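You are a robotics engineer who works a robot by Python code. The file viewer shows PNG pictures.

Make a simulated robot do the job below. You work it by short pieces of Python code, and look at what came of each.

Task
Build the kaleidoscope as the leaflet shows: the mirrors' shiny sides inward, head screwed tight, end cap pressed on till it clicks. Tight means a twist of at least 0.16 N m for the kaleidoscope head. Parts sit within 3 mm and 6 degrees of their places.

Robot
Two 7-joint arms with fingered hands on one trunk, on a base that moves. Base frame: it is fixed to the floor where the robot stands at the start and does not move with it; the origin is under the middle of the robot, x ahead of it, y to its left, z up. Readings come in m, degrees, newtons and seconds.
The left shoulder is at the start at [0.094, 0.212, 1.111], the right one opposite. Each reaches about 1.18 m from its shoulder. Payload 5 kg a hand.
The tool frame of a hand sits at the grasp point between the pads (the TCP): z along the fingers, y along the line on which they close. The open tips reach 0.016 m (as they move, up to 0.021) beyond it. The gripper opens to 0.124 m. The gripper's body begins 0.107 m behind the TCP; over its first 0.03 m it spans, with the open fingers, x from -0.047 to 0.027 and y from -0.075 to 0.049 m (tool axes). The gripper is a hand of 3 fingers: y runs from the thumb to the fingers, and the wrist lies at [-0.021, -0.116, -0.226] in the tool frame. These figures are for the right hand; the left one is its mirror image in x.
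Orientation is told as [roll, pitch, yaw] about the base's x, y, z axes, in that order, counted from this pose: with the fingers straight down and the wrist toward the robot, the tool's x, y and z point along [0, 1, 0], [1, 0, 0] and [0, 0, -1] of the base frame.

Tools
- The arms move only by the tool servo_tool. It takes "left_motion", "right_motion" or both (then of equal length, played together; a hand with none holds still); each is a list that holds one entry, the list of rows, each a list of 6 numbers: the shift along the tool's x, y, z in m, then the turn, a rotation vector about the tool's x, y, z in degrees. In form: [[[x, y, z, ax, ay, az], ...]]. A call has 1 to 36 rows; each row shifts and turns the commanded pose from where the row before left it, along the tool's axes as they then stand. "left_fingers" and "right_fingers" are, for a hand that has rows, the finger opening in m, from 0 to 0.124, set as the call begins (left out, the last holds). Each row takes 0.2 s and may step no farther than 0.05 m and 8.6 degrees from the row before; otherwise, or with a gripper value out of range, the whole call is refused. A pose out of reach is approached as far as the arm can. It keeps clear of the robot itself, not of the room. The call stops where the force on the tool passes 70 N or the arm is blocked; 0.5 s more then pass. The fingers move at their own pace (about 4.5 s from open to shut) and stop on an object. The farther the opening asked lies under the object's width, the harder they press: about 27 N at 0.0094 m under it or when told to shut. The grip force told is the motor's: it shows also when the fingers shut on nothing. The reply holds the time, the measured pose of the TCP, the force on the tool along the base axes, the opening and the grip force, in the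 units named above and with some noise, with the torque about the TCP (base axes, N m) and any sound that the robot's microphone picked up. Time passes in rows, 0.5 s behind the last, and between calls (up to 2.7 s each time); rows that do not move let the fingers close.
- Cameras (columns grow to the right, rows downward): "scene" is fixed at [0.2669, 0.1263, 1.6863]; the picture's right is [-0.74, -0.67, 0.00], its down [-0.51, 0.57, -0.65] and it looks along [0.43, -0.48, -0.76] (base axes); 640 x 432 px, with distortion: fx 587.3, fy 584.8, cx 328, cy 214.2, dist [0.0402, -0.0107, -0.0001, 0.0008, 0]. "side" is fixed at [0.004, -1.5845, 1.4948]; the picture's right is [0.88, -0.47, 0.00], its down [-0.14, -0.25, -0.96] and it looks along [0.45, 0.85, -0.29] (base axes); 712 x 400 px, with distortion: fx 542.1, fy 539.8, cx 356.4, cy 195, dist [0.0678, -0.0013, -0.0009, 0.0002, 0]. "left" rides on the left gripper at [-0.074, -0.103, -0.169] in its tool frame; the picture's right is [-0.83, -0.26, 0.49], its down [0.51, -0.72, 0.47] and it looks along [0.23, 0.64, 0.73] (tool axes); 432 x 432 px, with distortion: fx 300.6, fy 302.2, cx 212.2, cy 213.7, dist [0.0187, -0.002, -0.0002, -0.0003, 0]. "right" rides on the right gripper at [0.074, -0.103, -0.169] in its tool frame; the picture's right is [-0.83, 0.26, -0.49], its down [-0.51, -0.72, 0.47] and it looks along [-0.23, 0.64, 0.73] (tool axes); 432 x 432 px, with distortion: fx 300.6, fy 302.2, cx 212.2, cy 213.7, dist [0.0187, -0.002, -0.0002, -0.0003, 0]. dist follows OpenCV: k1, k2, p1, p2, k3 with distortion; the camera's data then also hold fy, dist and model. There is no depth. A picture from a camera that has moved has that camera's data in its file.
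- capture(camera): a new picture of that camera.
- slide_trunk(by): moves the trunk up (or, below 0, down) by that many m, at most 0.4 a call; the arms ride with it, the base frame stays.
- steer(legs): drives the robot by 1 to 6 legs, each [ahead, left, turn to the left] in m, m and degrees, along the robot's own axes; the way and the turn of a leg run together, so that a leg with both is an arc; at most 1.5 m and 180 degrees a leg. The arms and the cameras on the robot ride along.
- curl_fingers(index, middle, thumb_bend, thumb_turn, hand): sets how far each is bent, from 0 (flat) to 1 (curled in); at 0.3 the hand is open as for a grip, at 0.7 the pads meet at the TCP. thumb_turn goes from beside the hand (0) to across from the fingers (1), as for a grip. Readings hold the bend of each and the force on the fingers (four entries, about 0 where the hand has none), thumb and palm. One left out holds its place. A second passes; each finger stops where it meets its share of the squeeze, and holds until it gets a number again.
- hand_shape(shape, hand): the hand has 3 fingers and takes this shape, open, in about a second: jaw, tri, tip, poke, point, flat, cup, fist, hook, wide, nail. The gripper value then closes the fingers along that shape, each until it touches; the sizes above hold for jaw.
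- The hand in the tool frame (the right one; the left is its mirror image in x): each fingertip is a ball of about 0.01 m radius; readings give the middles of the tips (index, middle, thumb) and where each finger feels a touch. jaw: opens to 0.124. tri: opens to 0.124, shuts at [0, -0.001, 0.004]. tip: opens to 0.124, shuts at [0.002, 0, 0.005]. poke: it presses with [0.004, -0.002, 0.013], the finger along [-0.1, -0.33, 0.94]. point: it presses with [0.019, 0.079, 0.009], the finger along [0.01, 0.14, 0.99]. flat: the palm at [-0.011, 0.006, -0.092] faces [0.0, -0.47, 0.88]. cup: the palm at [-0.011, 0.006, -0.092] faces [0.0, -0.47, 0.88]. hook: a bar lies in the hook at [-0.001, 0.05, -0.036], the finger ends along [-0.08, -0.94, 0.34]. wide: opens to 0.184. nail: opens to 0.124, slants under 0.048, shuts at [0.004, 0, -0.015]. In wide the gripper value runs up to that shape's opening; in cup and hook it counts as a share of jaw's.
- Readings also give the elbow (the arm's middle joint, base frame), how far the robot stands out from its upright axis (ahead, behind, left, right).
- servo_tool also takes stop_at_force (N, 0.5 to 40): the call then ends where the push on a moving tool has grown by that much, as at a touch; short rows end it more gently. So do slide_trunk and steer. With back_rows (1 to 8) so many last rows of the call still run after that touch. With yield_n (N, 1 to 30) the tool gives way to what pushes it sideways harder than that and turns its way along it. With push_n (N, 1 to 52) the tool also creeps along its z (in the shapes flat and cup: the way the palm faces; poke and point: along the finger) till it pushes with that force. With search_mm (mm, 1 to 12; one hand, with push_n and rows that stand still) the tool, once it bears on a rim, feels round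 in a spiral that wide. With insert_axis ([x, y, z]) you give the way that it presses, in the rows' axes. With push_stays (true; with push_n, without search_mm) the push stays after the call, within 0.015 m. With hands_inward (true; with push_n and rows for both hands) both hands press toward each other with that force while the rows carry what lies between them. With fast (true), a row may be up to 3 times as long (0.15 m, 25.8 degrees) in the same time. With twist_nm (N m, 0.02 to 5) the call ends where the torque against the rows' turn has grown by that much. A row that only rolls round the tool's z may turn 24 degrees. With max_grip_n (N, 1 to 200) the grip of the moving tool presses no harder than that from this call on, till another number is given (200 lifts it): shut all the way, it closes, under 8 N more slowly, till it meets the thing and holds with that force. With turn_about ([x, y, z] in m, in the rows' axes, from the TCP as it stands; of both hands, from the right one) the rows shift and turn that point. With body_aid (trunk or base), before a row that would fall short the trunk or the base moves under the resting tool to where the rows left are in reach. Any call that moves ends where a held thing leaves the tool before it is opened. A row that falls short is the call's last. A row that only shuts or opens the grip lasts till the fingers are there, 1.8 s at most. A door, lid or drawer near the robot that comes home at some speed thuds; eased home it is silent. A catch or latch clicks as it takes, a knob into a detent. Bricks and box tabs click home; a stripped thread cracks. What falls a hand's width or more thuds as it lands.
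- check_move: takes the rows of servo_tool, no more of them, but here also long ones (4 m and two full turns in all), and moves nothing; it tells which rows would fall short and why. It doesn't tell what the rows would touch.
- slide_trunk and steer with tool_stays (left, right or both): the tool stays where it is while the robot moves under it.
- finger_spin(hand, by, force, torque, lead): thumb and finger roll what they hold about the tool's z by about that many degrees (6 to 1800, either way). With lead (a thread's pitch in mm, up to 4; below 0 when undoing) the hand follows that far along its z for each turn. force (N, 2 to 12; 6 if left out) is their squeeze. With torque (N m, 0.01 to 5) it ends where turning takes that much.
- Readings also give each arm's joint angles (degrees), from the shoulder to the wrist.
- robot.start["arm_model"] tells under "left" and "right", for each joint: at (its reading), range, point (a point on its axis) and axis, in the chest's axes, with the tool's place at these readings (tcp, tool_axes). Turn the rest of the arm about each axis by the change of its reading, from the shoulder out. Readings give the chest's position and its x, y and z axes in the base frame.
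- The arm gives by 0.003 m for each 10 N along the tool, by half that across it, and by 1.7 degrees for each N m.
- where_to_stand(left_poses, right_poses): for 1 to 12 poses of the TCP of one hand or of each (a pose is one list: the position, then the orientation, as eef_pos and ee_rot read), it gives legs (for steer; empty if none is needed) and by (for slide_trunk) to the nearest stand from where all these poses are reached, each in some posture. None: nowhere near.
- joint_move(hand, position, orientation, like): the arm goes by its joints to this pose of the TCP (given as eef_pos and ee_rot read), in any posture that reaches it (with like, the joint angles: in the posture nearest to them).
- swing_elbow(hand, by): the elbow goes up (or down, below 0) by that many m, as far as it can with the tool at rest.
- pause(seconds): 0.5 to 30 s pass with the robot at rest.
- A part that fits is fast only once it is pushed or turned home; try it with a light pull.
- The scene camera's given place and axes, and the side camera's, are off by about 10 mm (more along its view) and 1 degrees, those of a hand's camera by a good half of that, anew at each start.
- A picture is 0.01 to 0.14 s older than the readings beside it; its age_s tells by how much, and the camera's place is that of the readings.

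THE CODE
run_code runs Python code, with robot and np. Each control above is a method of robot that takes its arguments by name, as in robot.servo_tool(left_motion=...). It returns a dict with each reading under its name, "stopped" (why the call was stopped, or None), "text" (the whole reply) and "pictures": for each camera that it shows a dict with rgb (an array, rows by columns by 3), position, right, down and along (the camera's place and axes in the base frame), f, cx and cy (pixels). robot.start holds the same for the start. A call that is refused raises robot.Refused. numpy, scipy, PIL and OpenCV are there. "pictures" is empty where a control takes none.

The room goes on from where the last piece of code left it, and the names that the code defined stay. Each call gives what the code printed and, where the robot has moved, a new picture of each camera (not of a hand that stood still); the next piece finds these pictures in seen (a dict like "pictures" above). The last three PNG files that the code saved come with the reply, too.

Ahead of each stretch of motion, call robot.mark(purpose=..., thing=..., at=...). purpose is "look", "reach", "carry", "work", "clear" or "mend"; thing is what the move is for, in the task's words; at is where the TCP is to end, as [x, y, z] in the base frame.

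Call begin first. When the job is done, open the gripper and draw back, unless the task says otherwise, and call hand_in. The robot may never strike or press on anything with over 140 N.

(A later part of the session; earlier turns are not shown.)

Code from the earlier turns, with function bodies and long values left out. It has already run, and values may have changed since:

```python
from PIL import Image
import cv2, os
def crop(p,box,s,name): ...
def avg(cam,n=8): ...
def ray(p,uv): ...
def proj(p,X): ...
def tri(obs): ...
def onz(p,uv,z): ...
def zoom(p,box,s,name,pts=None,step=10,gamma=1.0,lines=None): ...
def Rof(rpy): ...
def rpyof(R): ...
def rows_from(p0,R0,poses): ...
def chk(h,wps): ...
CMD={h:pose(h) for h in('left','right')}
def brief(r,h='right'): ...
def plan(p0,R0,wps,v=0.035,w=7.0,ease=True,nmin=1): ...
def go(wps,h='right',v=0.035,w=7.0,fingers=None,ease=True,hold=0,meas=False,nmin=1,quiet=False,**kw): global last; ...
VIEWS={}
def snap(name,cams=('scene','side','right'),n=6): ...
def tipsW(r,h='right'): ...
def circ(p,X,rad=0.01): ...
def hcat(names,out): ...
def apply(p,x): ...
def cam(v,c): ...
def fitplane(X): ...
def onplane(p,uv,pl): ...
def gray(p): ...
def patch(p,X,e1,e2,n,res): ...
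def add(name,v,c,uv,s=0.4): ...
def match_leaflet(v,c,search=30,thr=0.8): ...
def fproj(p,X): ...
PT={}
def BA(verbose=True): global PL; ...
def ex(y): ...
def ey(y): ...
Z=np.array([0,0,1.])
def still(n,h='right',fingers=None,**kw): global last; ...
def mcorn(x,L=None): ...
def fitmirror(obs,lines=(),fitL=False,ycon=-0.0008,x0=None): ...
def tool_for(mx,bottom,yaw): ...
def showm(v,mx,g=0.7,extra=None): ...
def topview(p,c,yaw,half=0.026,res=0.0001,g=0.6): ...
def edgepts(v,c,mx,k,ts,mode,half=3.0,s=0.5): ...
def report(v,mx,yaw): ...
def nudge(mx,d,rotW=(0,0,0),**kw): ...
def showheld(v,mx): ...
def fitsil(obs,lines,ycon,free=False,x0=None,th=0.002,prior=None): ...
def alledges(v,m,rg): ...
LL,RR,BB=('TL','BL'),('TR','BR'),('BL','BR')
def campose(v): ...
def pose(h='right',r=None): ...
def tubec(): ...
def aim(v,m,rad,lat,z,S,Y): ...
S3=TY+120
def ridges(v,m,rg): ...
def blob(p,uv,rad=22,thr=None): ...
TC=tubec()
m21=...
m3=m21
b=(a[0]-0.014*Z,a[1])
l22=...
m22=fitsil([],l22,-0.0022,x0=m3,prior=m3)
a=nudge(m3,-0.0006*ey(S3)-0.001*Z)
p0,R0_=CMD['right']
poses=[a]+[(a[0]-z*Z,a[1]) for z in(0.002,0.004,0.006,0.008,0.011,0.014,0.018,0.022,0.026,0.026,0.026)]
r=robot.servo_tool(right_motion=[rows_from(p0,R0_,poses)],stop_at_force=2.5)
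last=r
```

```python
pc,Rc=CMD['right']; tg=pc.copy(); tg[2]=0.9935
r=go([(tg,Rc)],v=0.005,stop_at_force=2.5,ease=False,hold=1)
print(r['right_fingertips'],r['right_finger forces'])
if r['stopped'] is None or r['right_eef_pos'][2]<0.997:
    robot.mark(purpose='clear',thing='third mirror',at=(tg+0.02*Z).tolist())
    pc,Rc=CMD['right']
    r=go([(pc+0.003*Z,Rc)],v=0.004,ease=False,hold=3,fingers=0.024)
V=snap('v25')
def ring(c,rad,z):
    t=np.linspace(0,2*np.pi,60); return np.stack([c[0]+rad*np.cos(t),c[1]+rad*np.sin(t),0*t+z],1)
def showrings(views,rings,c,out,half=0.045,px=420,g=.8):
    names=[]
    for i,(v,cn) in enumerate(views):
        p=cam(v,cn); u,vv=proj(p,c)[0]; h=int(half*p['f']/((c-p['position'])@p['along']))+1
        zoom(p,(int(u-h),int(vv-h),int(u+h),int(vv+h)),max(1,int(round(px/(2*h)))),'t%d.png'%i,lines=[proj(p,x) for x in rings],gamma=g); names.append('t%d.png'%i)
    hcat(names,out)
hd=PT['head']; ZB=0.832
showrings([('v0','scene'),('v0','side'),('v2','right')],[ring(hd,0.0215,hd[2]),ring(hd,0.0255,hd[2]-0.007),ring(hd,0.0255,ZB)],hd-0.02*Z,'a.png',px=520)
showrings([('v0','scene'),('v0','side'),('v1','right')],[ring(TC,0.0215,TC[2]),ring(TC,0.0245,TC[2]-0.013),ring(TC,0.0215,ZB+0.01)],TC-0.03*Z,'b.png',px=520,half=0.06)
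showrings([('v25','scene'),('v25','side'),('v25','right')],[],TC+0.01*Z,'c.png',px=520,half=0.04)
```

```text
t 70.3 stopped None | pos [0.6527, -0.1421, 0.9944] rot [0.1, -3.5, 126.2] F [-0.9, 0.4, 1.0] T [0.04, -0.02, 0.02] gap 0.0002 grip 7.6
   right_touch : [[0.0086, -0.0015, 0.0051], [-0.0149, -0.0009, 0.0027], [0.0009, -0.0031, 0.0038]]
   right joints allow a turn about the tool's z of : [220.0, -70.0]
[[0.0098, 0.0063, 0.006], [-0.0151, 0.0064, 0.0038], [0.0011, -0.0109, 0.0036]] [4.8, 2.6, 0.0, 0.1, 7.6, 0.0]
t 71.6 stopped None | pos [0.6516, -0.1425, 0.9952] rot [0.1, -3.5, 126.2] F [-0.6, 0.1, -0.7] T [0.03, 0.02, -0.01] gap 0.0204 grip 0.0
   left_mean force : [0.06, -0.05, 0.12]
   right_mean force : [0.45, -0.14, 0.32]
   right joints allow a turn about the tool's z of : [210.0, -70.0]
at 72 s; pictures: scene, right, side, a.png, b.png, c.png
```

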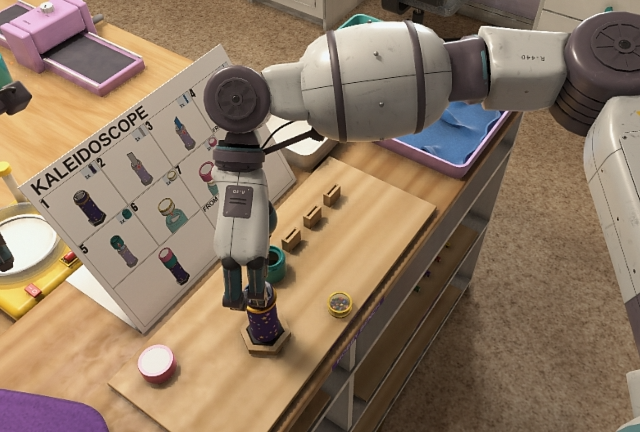

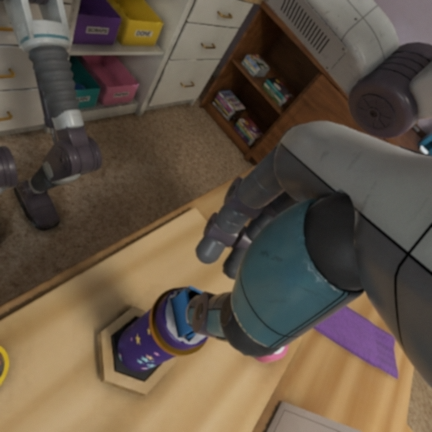

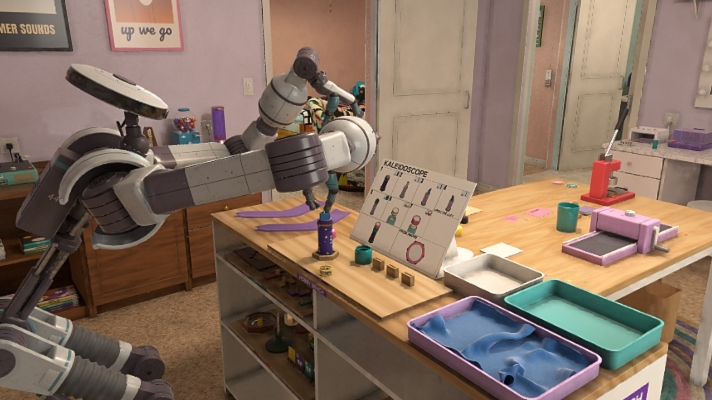

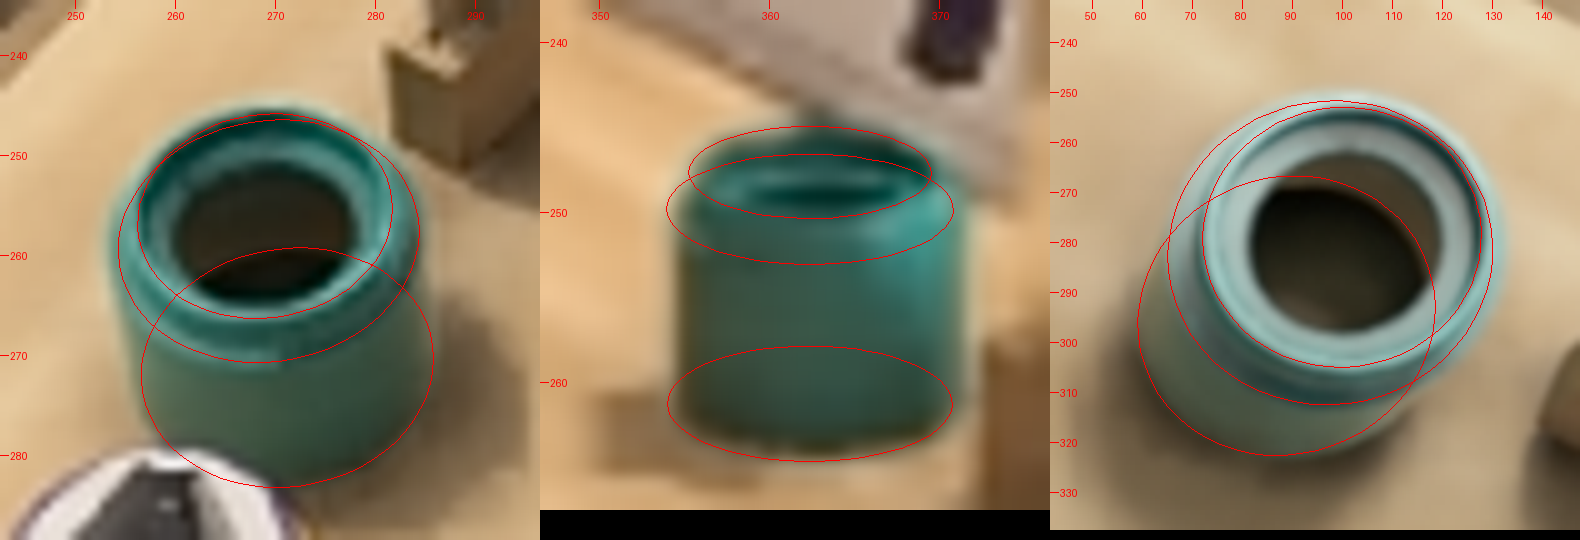

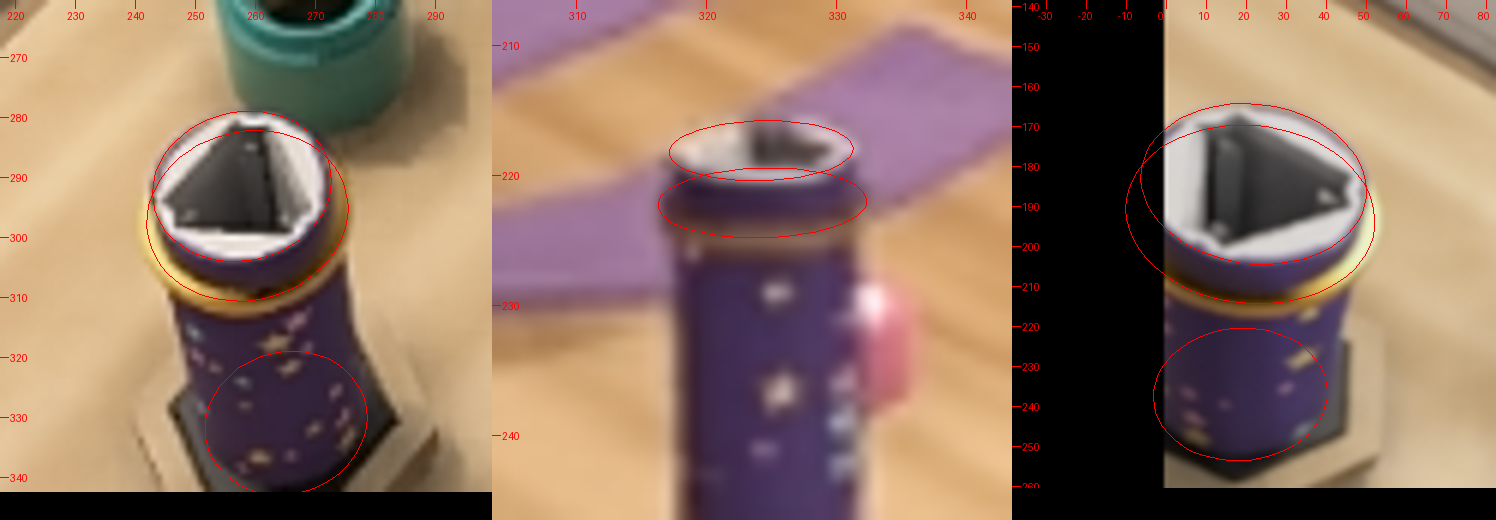

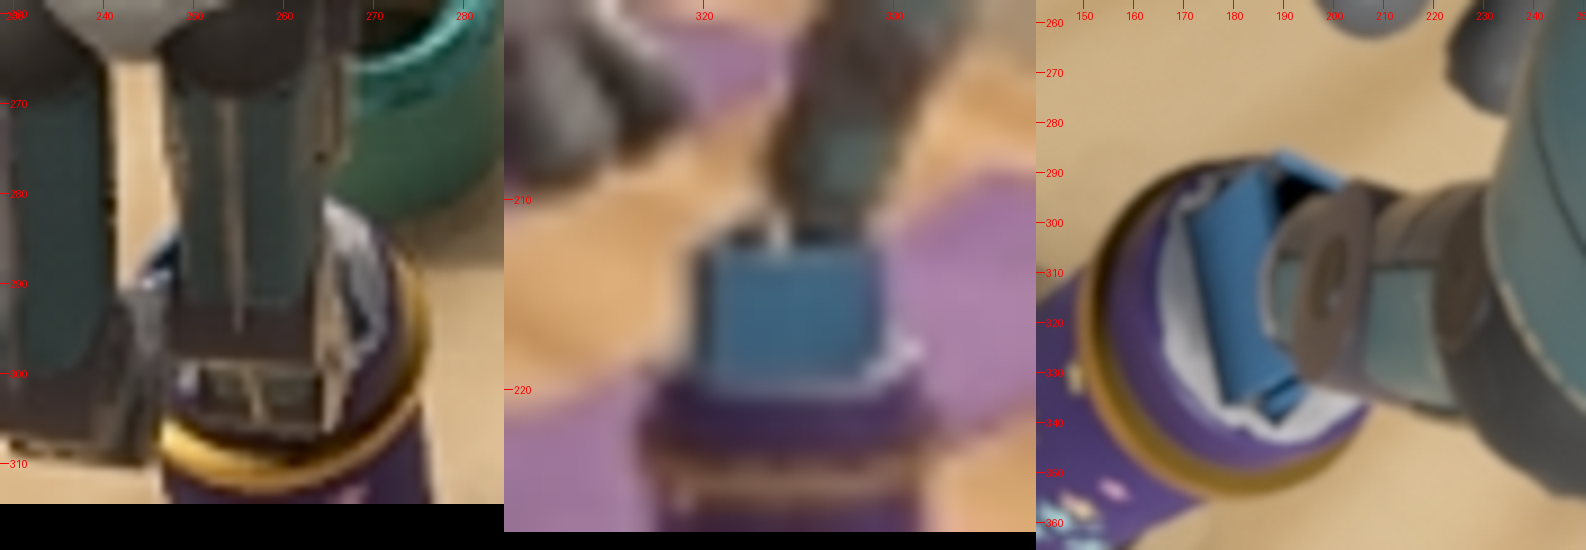

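```python
for y in(140,150,165):
    print(y); chk('right',[[0.66,-0.15,1.02,0,0,126],[0.745,-0.243,0.98,0,0,y],[0.745,-0.243,0.861,0,0,y],[0.745,-0.243,0.98,0,0,y],[0.662,-0.151,1.015,0,0,y],[0.662,-0.151,0.975,0,0,y]]+[[0.662,-0.151,0.975,0,0,a] for a in range(120,-121,-20)])
print(last['right_joint angles'],last['right_elbow'])
```

```text
140
right hand would fall short: row 18, 19 (row 18: joint 2, 6 at its end (1 is at the shoulder); short by 0.001 m and 10.0 degrees; another posture of the arm reaches the last pose; with body_aid the robot looks for a place from which the rows are in reach)
right fingertips at the last pose, as now bent (base frame): [[0.659, -0.175, 0.971], [0.639, -0.162, 0.971], [0.674, -0.131, 0.972]]
150
right hand would fall short: row 18, 19 (row 18: joint 2, 6 at its end (1 is at the shoulder); short by 0.001 m and 10.0 degrees; another posture of the arm reaches the last pose; with body_aid the robot looks for a place from which the rows are in reach)
right fingertips at the last pose, as now bent (base frame): [[0.659, -0.175, 0.971], [0.639, -0.162, 0.971], [0.674, -0.131, 0.972]]
165
right hand would fall short: row 18, 19 (row 18: joint 2, 6 at its end (1 is at the shoulder); short by 0.001 m and 10.0 degrees; another posture of the arm reaches the last pose; with body_aid the robot looks for a place from which the rows are in reach)
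right fingertips at the last pose, as now bent (base frame): [[0.659, -0.175, 0.971], [0.639, -0.162, 0.971], [0.674, -0.131, 0.972]]
[-31.6, 133.4, 69.9, 97.6, 145.9, -79.2, -84.1] [0.421, -0.5346, 1.2381]
at 72 s; pictures: scene, side
```

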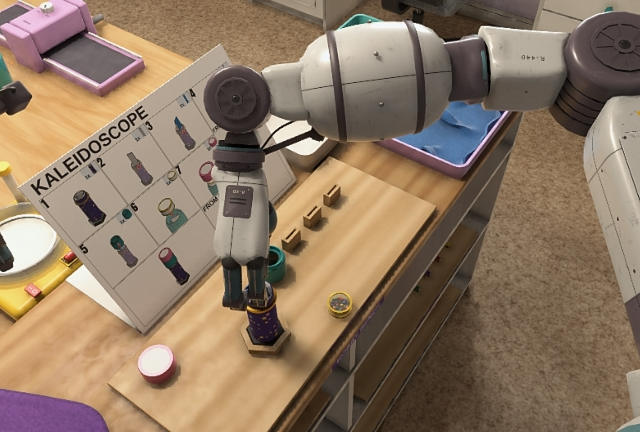

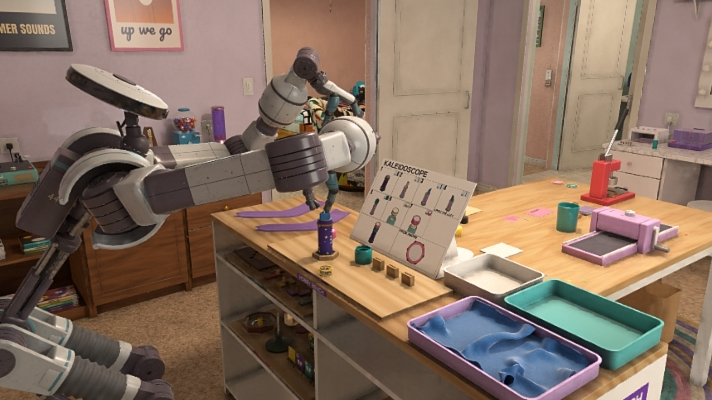

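```python
HY=155
HC=np.array([0.7452,-0.243,0.8625])
gh=HC+0.0035*ex(HY)-0.0005*ey(HY)
robot.mark(purpose='reach',thing='kaleidoscope head',at=gh.tolist())
pc,Rc=CMD['right']
r=go([(pc+[0.006,-0.006,0.012],[0,-3,129]),(gh*[1,1,0]+[-0.022,0.022,0.995],[0,0,149]),(gh+0.07*Z,[0,0,HY]),(gh,[0,0,HY])],v=0.022,fingers=0.076,hold=1)
print(r['right_fingertips'],r['right_finger forces'])
V=snap('v26')
showrings([('v26','scene'),('v26','side'),('v26','right')],[ring(HC,0.0215,0.877),ring(HC,0.026,ZB)],HC,'a.png',px=520,half=0.07)
showrings([('v26','scene'),('v26','side')],[],TC+0.01*Z,'b.png',px=600,half=0.035)
```

```text
t 74.7 stopped None | pos [0.7429, -0.2448, 0.862] rot [-0.1, -0.2, 154.9] F [-0.2, -0.7, 0.2] T [-0.03, -0.01, 0.01] gap 0.0765 grip 0.1
   right joints allow a turn about the tool's z of : [120.0, -60.0]
[[0.0085, 0.0475, 0.005], [-0.0163, 0.0465, 0.0055], [0.0001, -0.0488, 0.0044]] [0.0, 0.0, 0.0, 0.0, 0.0, 0.0]
at 75 s; pictures: scene, right, side, a.png, b.png
```

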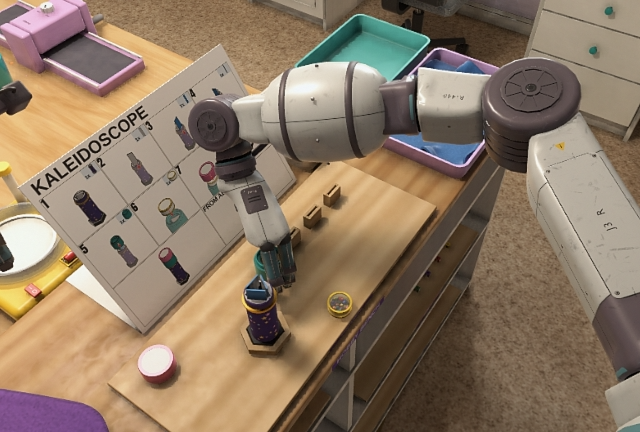

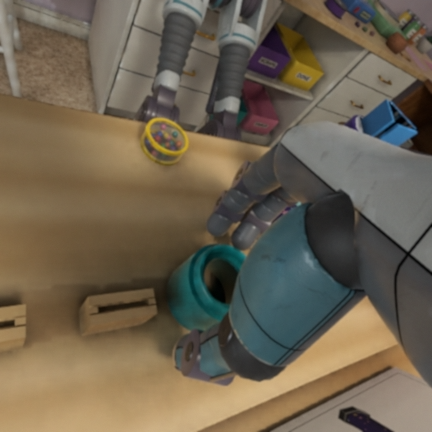

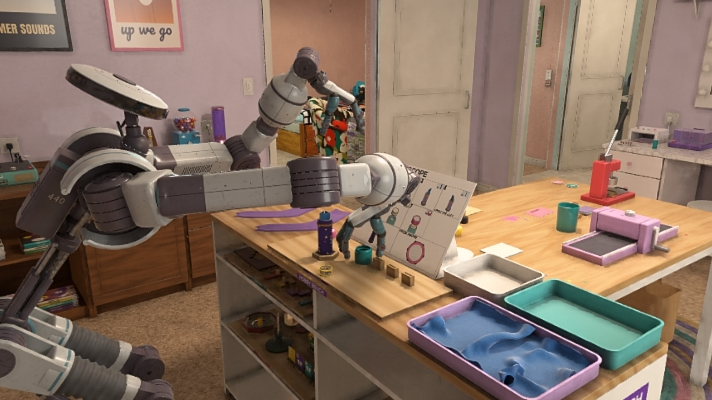

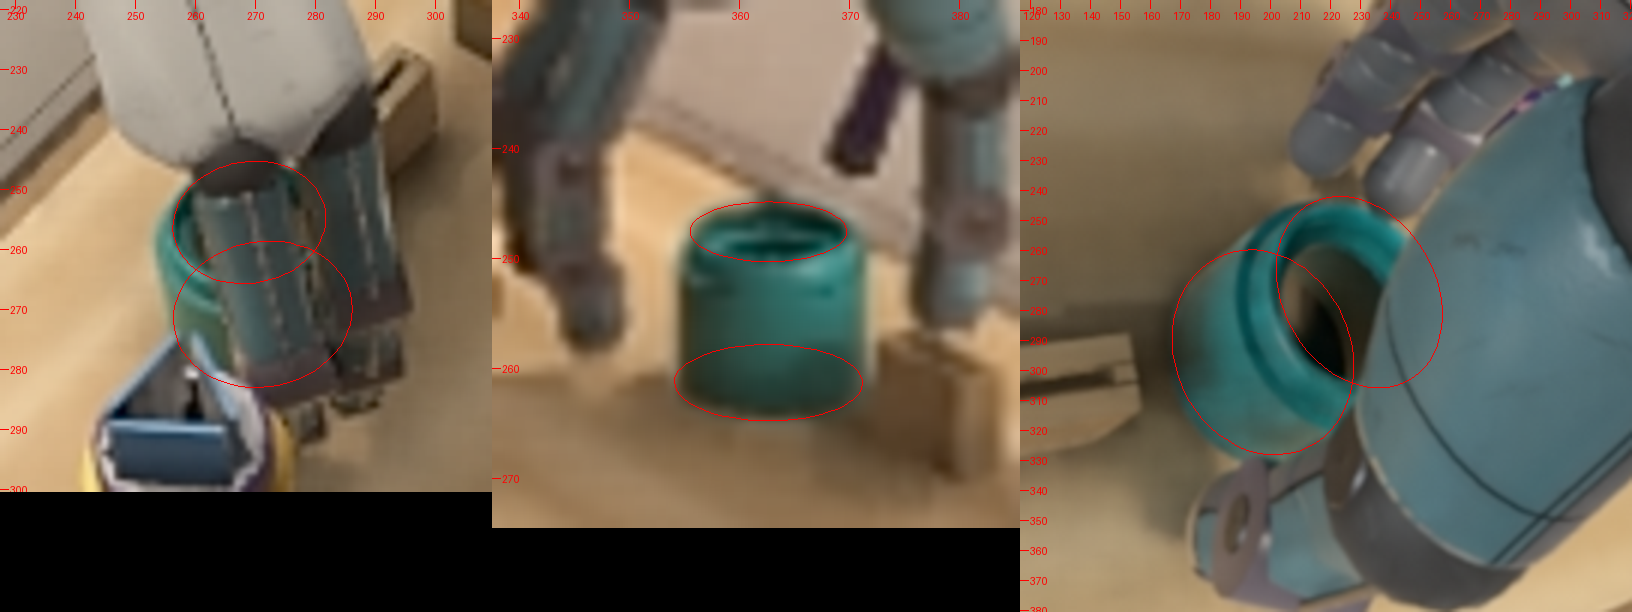

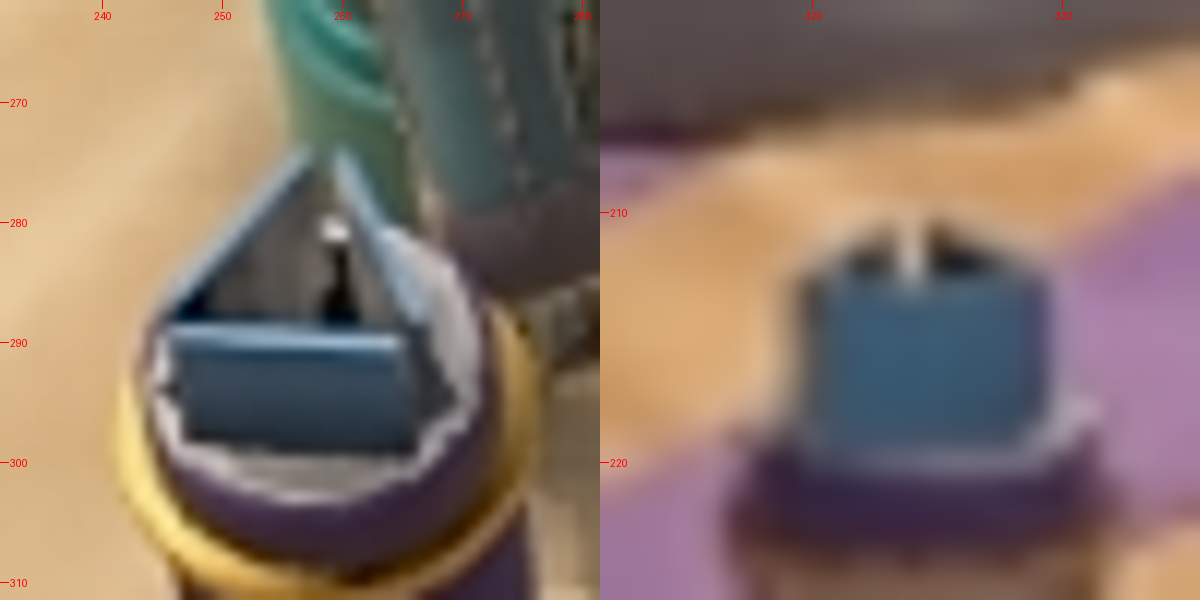

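```python
r=still(5,fingers=0.0,max_grip_n=10)
V=snap('v27',n=4)
ok=min(r['right_finger forces'][0],r['right_finger forces'][1],r['right_finger forces'][4])>1
print(ok)
if ok:
    robot.mark(purpose='carry',thing='kaleidoscope head',at=(TC+0.025*Z).tolist())
    pt=TC+0.0035*ex(HY)-0.0005*ey(HY)+(0.019+0.007+0.0305)*Z
    r=go([(gh+0.04*Z,[0,0,HY]),(gh*[1,1,0]+[-0.012,0.013,0.985],[0,0,HY]),(pt+[0.028,-0.03,0.006],[0,0,HY]),(pt,[0,0,HY])],v=0.018,hold=2)
    print(r['right_fingertips'],r['right_finger forces'])
    V=snap('v28')
    showrings([('v28','scene'),('v28','side'),('v28','right')],[ring(TC,0.0215,TC[2]),ring(TC,0.026,TC[2]+0.026),ring(TC,0.0215,TC[2]+0.071)],TC+0.03*Z,'a.png',px=520,half=0.06)
    zoom(VIEWS['v27']['right'],(150,225,260,345),6,'c1.png');zoom(V['right'],(150,225,260,345),6,'c2.png');hcat(['c1.png','c2.png'],'b.png')
```

```text
t 77.3 stopped None | pos [0.743, -0.2447, 0.8625] rot [-0.1, -0.2, 154.9] F [0.7, 0.6, -0.4] T [0.01, 0.01, 0.02] gap 0.0445 grip 10.3
   left_mean force : [-0.12, 0.15, 0.21]
   right_mean force : [0.06, -0.02, 0.14]
   right_touch : [[0.006, 0.0235, 0.005], [-0.0125, 0.0241, 0.0041], [-0.0001, -0.0278, 0.0034]]
   right joints allow a turn about the tool's z of : [120.0, -60.0]
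[[0.0088, 0.0305, 0.0044], [-0.0161, 0.0304, 0.005], [-0.0006, -0.0358, 0.0033]] [5.0, 4.1, 0.0, 0.1, 9.6, 0.1]
True
t 81.0 stopped None | pos [0.6598, -0.1549, 1.0132] rot [-0.1, -0.1, 154.9] F [-0.3, -0.6, -0.3] T [0.02, 0.01, 0.0] gap 0.0443 grip 9.5
   left_mean force : [-0.11, -0.08, 0.32]
   right_mean force : [-0.33, 0.53, -0.34]
   right_touch : [[0.0072, 0.0239, 0.005], [-0.0131, 0.0244, 0.0053], [0.0003, -0.028, 0.0036]]
   right joints allow a turn about the tool's z of : [240.0, -40.0]
[[0.0088, 0.0305, 0.0044], [-0.0161, 0.0304, 0.005], [-0.0006, -0.0358, 0.0033]] [5.3, 4.0, 0.0, 0.0, 10.0, 0.0]
at 81 s; pictures: scene, right, side, a.png, b.png
```

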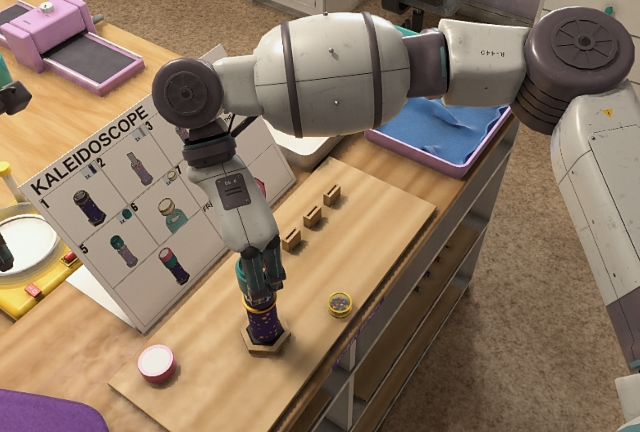

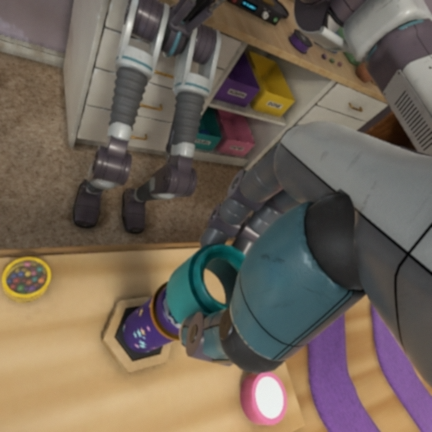

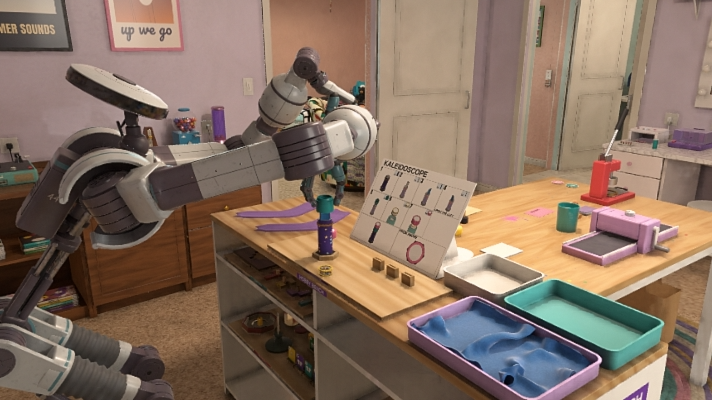

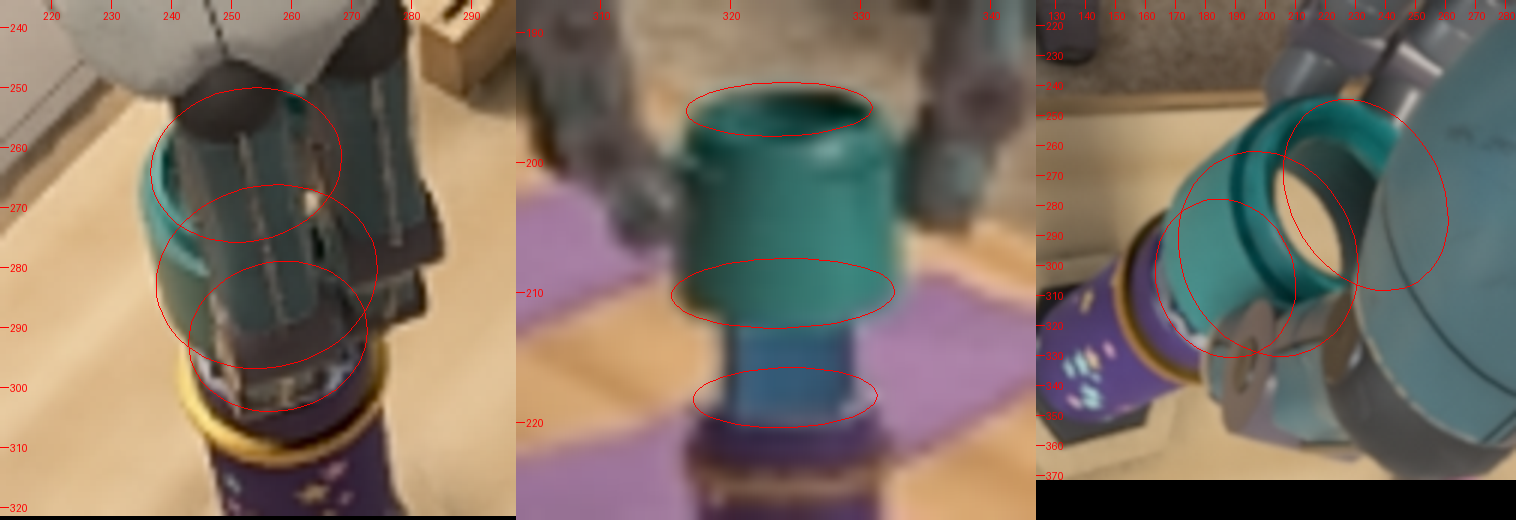

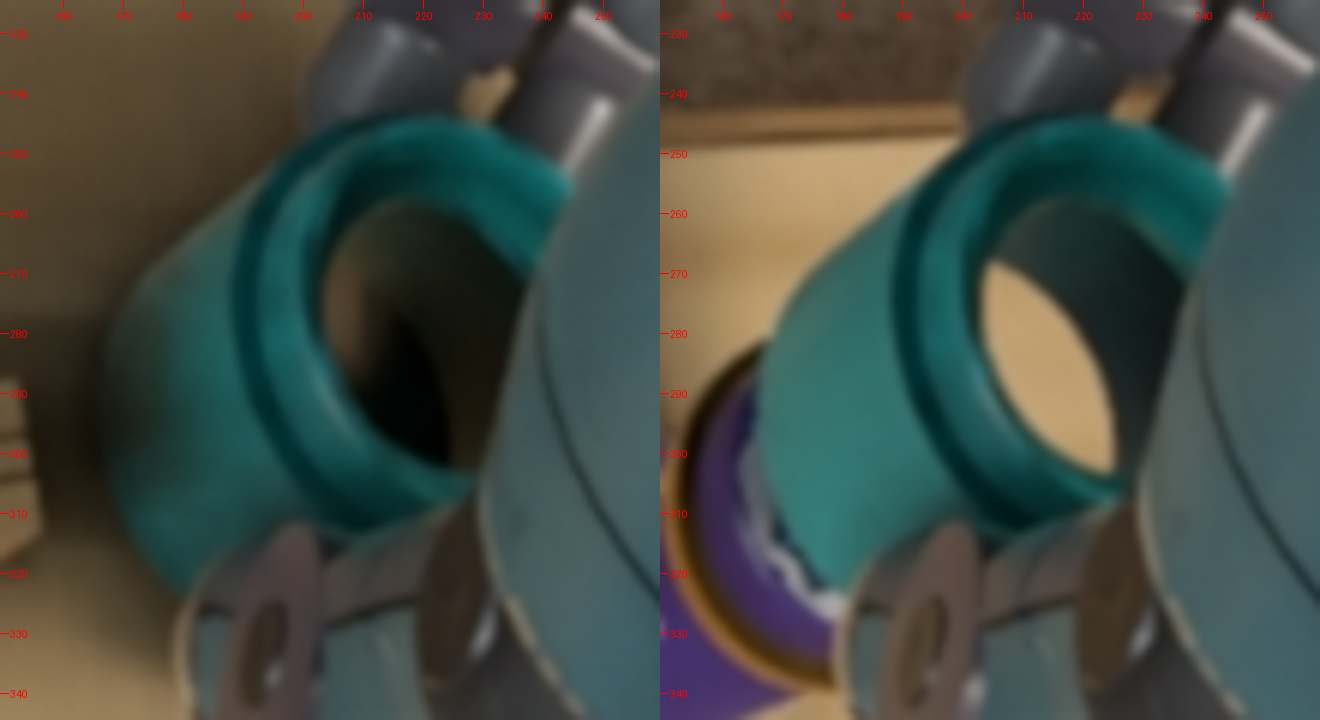

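```python
def elev(p,c,z0,z1,half=0.04,res=0.00016,g=0.7,marks=(0.0215,0.026)):
    d=(c-p['position'])*[1,1,0]; D=np.linalg.norm(d); d/=D; e=np.array([d[1],-d[0],0])
    a=np.arange(-half,half,res); b=np.arange(z1,z0,-res); A,B=np.meshgrid(a,b)
    uv=fproj(p,c+A.reshape(-1,1)*e+B.reshape(-1,1)*Z).reshape(*A.shape,2).astype(np.float32)
    im=cv2.remap(np.float32(p['rgb']),uv[...,0],uv[...,1],cv2.INTER_CUBIC); im=np.uint8(255*(np.clip(im,0,255)/255)**g)
    for m in marks:
        m=m/np.sqrt(1-(m/D)**2)
        for s in(-1,1):
            x=int(round((s*m+half)/res))
            for k in range(3): im[k::12,x]=(255,0,0)
    print('right dir',e.round(2)); return im
def elevs(v,z0=-0.06,z1=0.09,cams=('scene','side','right'),out='a.png',c=None,**kw):
    Image.fromarray(np.hstack([elev(cam(v,cn),TC if c is None else c,z0,z1,**kw) for cn in cams])).save(out)
elevs('v28')
print(CMD['right'][0],campose('v28')[0])
```

```text
right dir [-0.56 -0.83  0.  ]
right dir [ 0.91 -0.42  0.  ]
right dir [0.89 0.45 0.  ]
[ 0.661  -0.1545  1.0138] [ 0.6588 -0.1579  1.0133]
at 81 s; pictures: a.png
```

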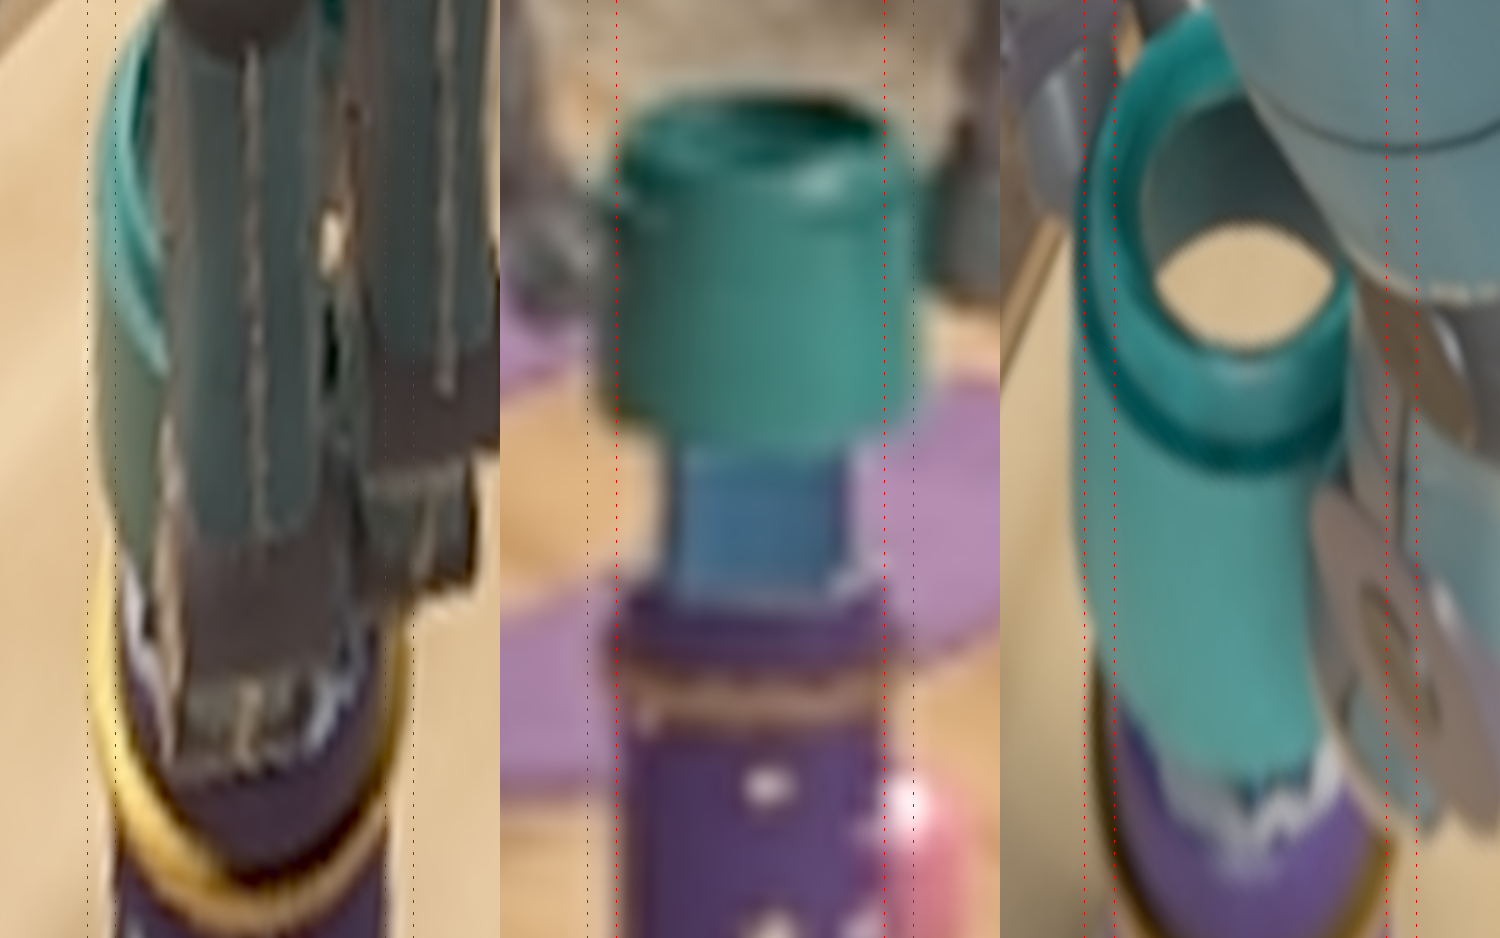

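```python
pc,Rc=CMD['right']
a=pc+[-0.0004,0.0022,-0.006]
r=go([(a,Rc),(a-0.017*Z,Rc)],v=0.005,stop_at_force=3,hold=2)
V=snap('v29'); elevs('v29',z1=0.07)
```

```text
t 83.0 stopped None | pos [0.6594, -0.1517, 0.9891] rot [-0.1, -0.1, 154.9] F [-0.4, -0.5, -0.8] T [-0.01, -0.01, -0.02] gap 0.0443 grip 9.7
   left_mean force : [0.1, -0.29, 0.18]
   right_mean force : [-0.21, 0.06, -0.44]
   right_touch : [[0.0059, 0.0242, 0.0045], [-0.0128, 0.024, 0.0042], [0.0007, -0.0281, 0.0041]]
   right joints allow a turn about the tool's z of : [240.0, -40.0]
right dir [-0.56 -0.83  0.  ]
right dir [ 0.91 -0.42  0.  ]
right dir [0.89 0.46 0.  ]
at 83 s; pictures: scene, right, side, a.png
```

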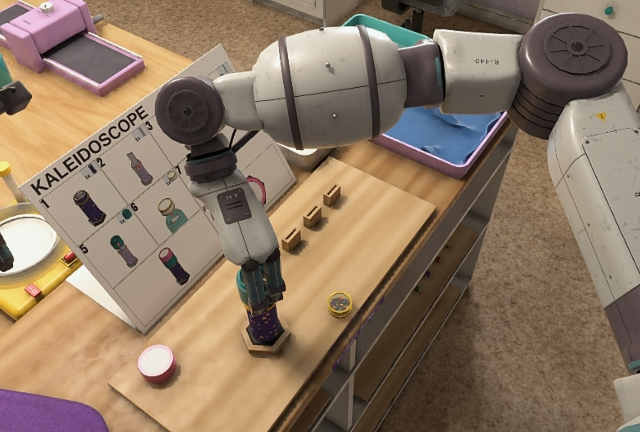

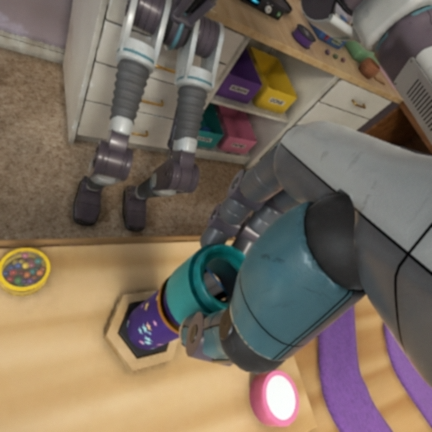

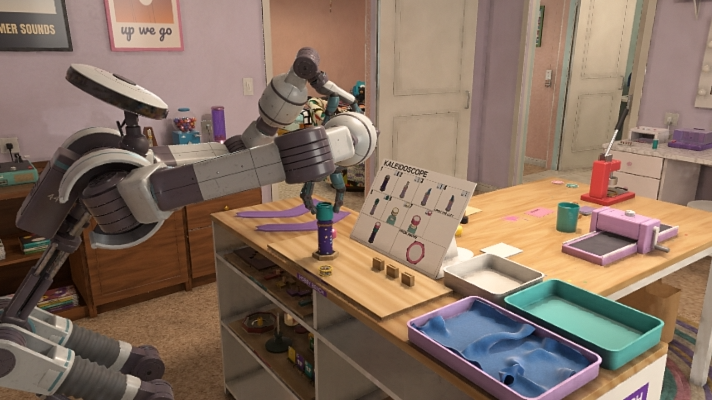

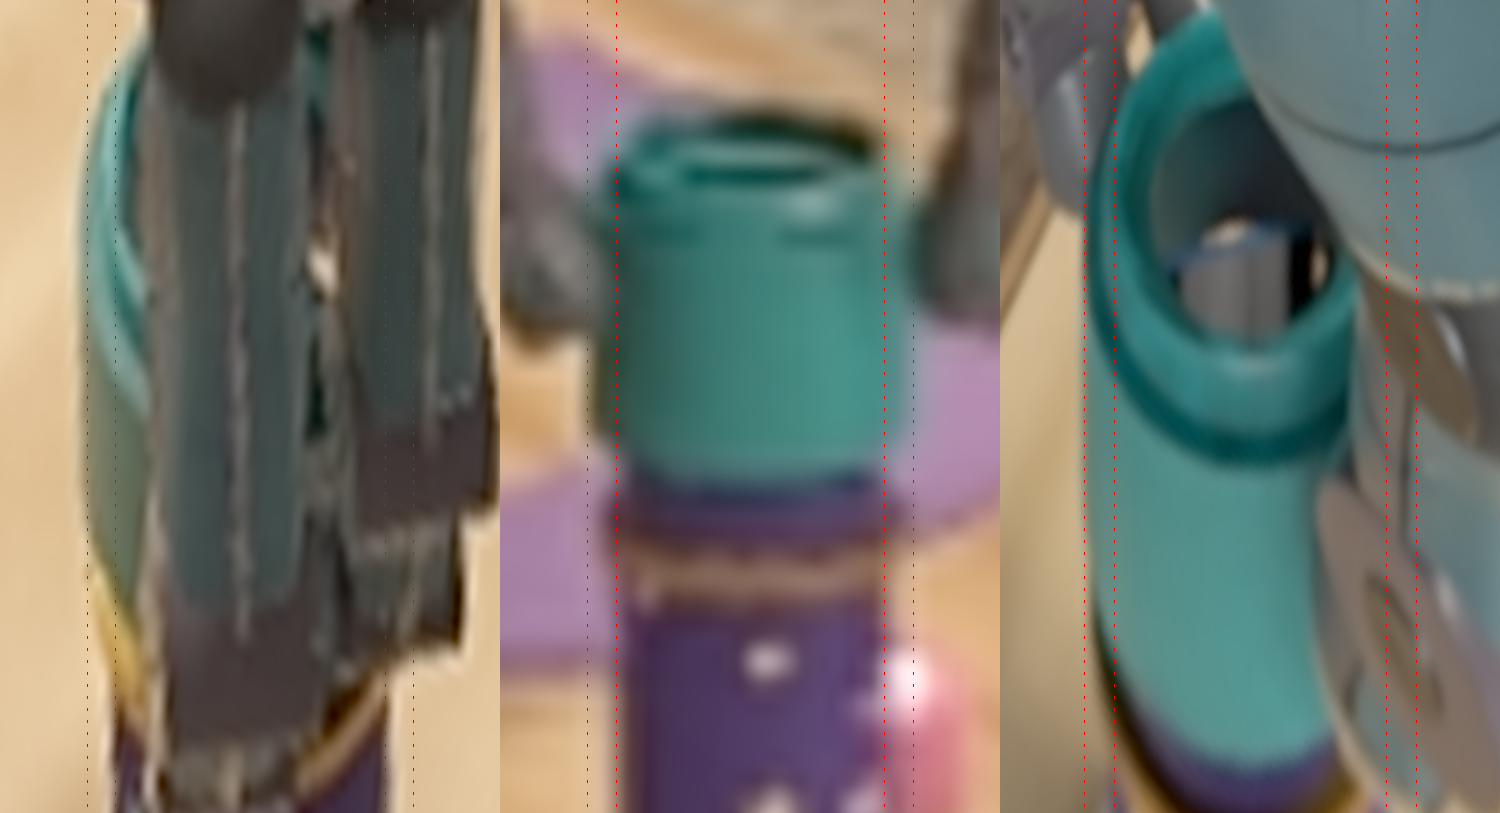

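```python
pc,Rc=CMD['right']
a=pc+[-0.0002,-0.0004,-0.002]
r=go([(a,Rc),(a-0.014*Z,Rc)],v=0.002,stop_at_force=3.5,ease=False)
print(r['right_finger forces'])
V=snap('v30'); elevs('v30',z1=0.07)
```

```text
t 85.1 stopped stopped in row 8 (right hand): the force on the tool changed by as much as was asked; the commanded pose now lies on the row's line, as far along as the tool got | pos [0.6607, -0.1521, 0.9815] rot [-0.1, -0.1, 154.9] F [0.6, 0.3, 0.5] T [0.02, 0.0, 0.01] gap 0.0443 grip 9.6
   right_touch : [[0.0068, 0.0232, 0.0052], [-0.013, 0.024, 0.0053], [0.0011, -0.0279, 0.0037]]
   right joints allow a turn about the tool's z of : [240.0, -40.0]
   stopped in row 8 (right hand) : the force on the tool changed by as much as was asked; the commanded pose now lies on the row's line, as far along as the tool got
[5.3, 4.0, 0.0, 0.0, 10.1, 0.0]
right dir [-0.56 -0.83  0.  ]
right dir [ 0.91 -0.42  0.  ]
right dir [0.89 0.46 0.  ]
at 85 s; pictures: scene, right, side, a.png
```

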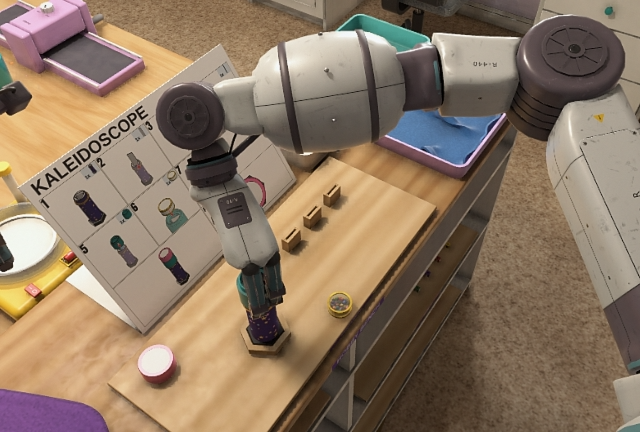

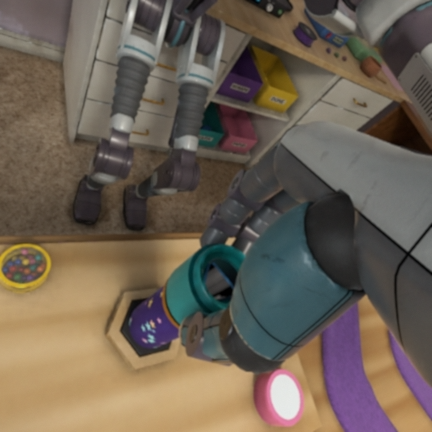

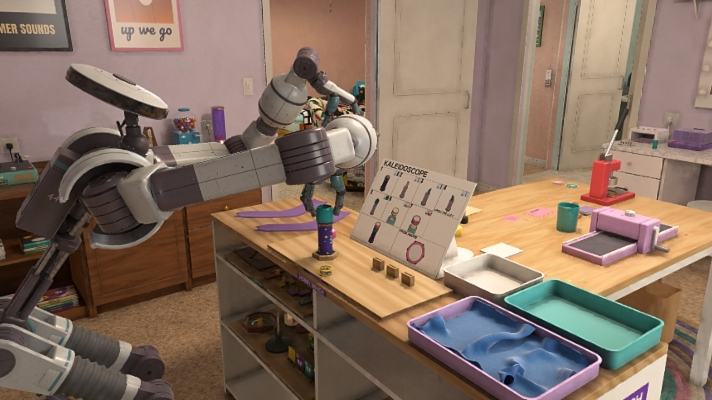

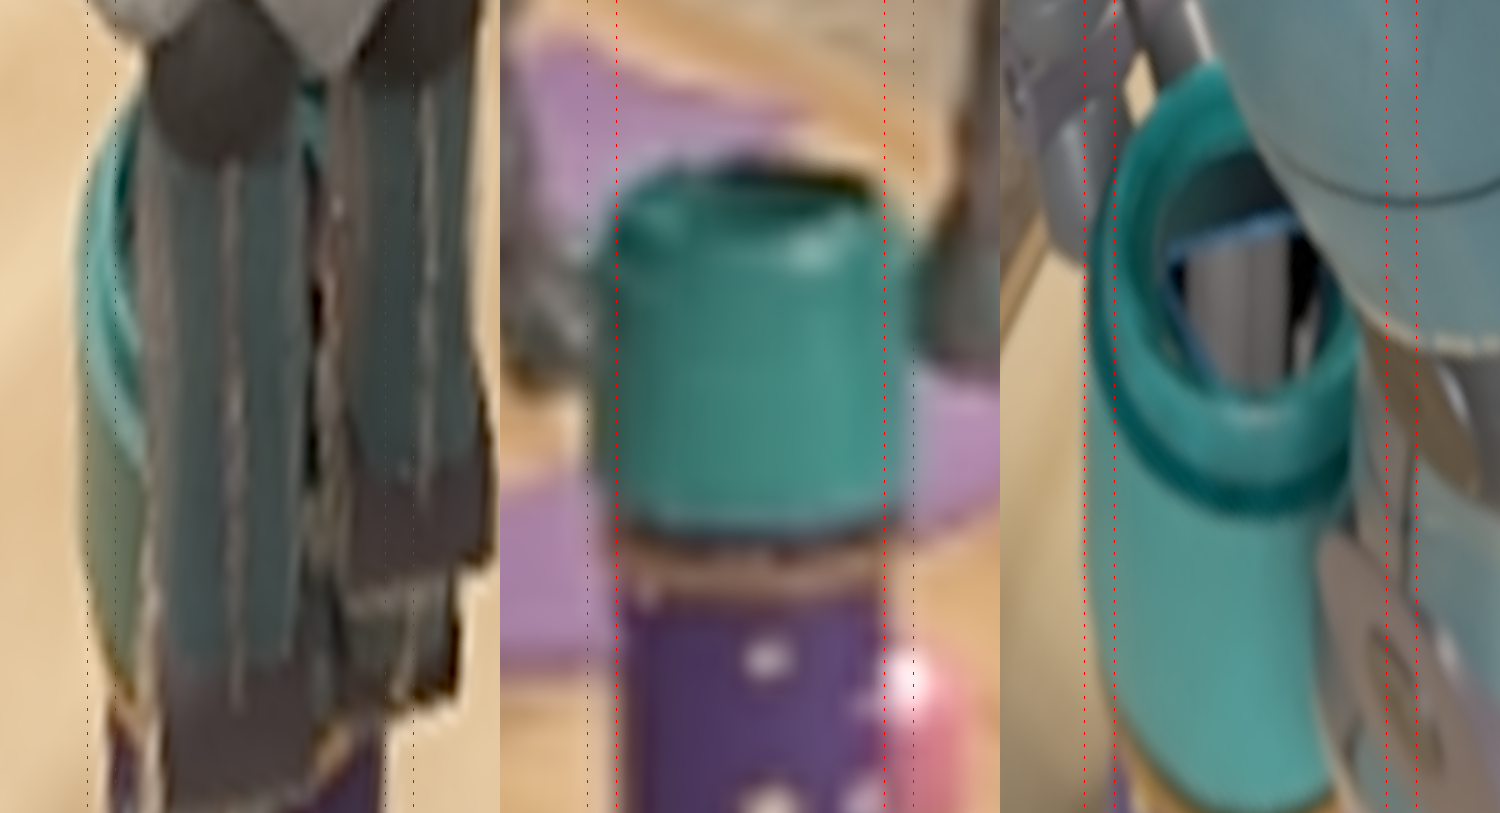

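```python
AX=[-0.0028,-0.0012,0.0]
robot.mark(purpose='work',thing='kaleidoscope head',at=(TC+0.02*Z).tolist())
def axispos():
    p,R=pose(); return p+R@AX
def turn(angles,recentre=True,**kw):
    global last
    p,R=pose(); d=(TC-axispos())*[1,1,0]
    rows=[[0,0,0,0,0,float(a)] for a in angles]
    if recentre: rows[0][:3]=[float(x) for x in R.T@d*0.7]
    r=robot.servo_tool(right_motion=[rows],turn_about=AX,**kw); last=r; brief(r); CMD['right']=pose()
    print('axis off',(axispos()-TC)*1000,r['right_finger forces'],r['right_joint angles']); return r
print((axispos()-TC)*1000)
r=turn([3,6]+[8]*7+[5],push_n=3,twist_nm=0.2)
V=snap('v31',n=4); elevs('v31',z1=0.06,z0=-0.14,res=0.0002,half=0.05)
```

```text
[ 0.9158  1.0904 24.2131]
t 87.6 stopped None | pos [0.6588, -0.1487, 0.9807] rot [0.1, -0.4, 85.0] F [-0.6, 0.5, 3.1] T [0.04, -0.01, 0.04] gap 0.0443 grip 10.2
   right_touch : [[0.0065, 0.0243, 0.0052], [-0.0126, 0.0239, 0.0053], [0.0004, -0.0268, 0.0034]]
   right joints allow a turn about the tool's z of : [170.0, -110.0]
axis off [-0.5739  1.0245 23.397 ] [5.9, 4.6, 0.0, 0.1, 10.1, 0.0] [-21.6, 126.3, 58.9, 109.9, 133.7, -52.2, -46.4]
right dir [-0.56 -0.83  0.  ]
right dir [ 0.91 -0.42  0.  ]
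right dir [ 0.75 -0.66  0.  ]
at 88 s; pictures: scene, right, side, a.png
```

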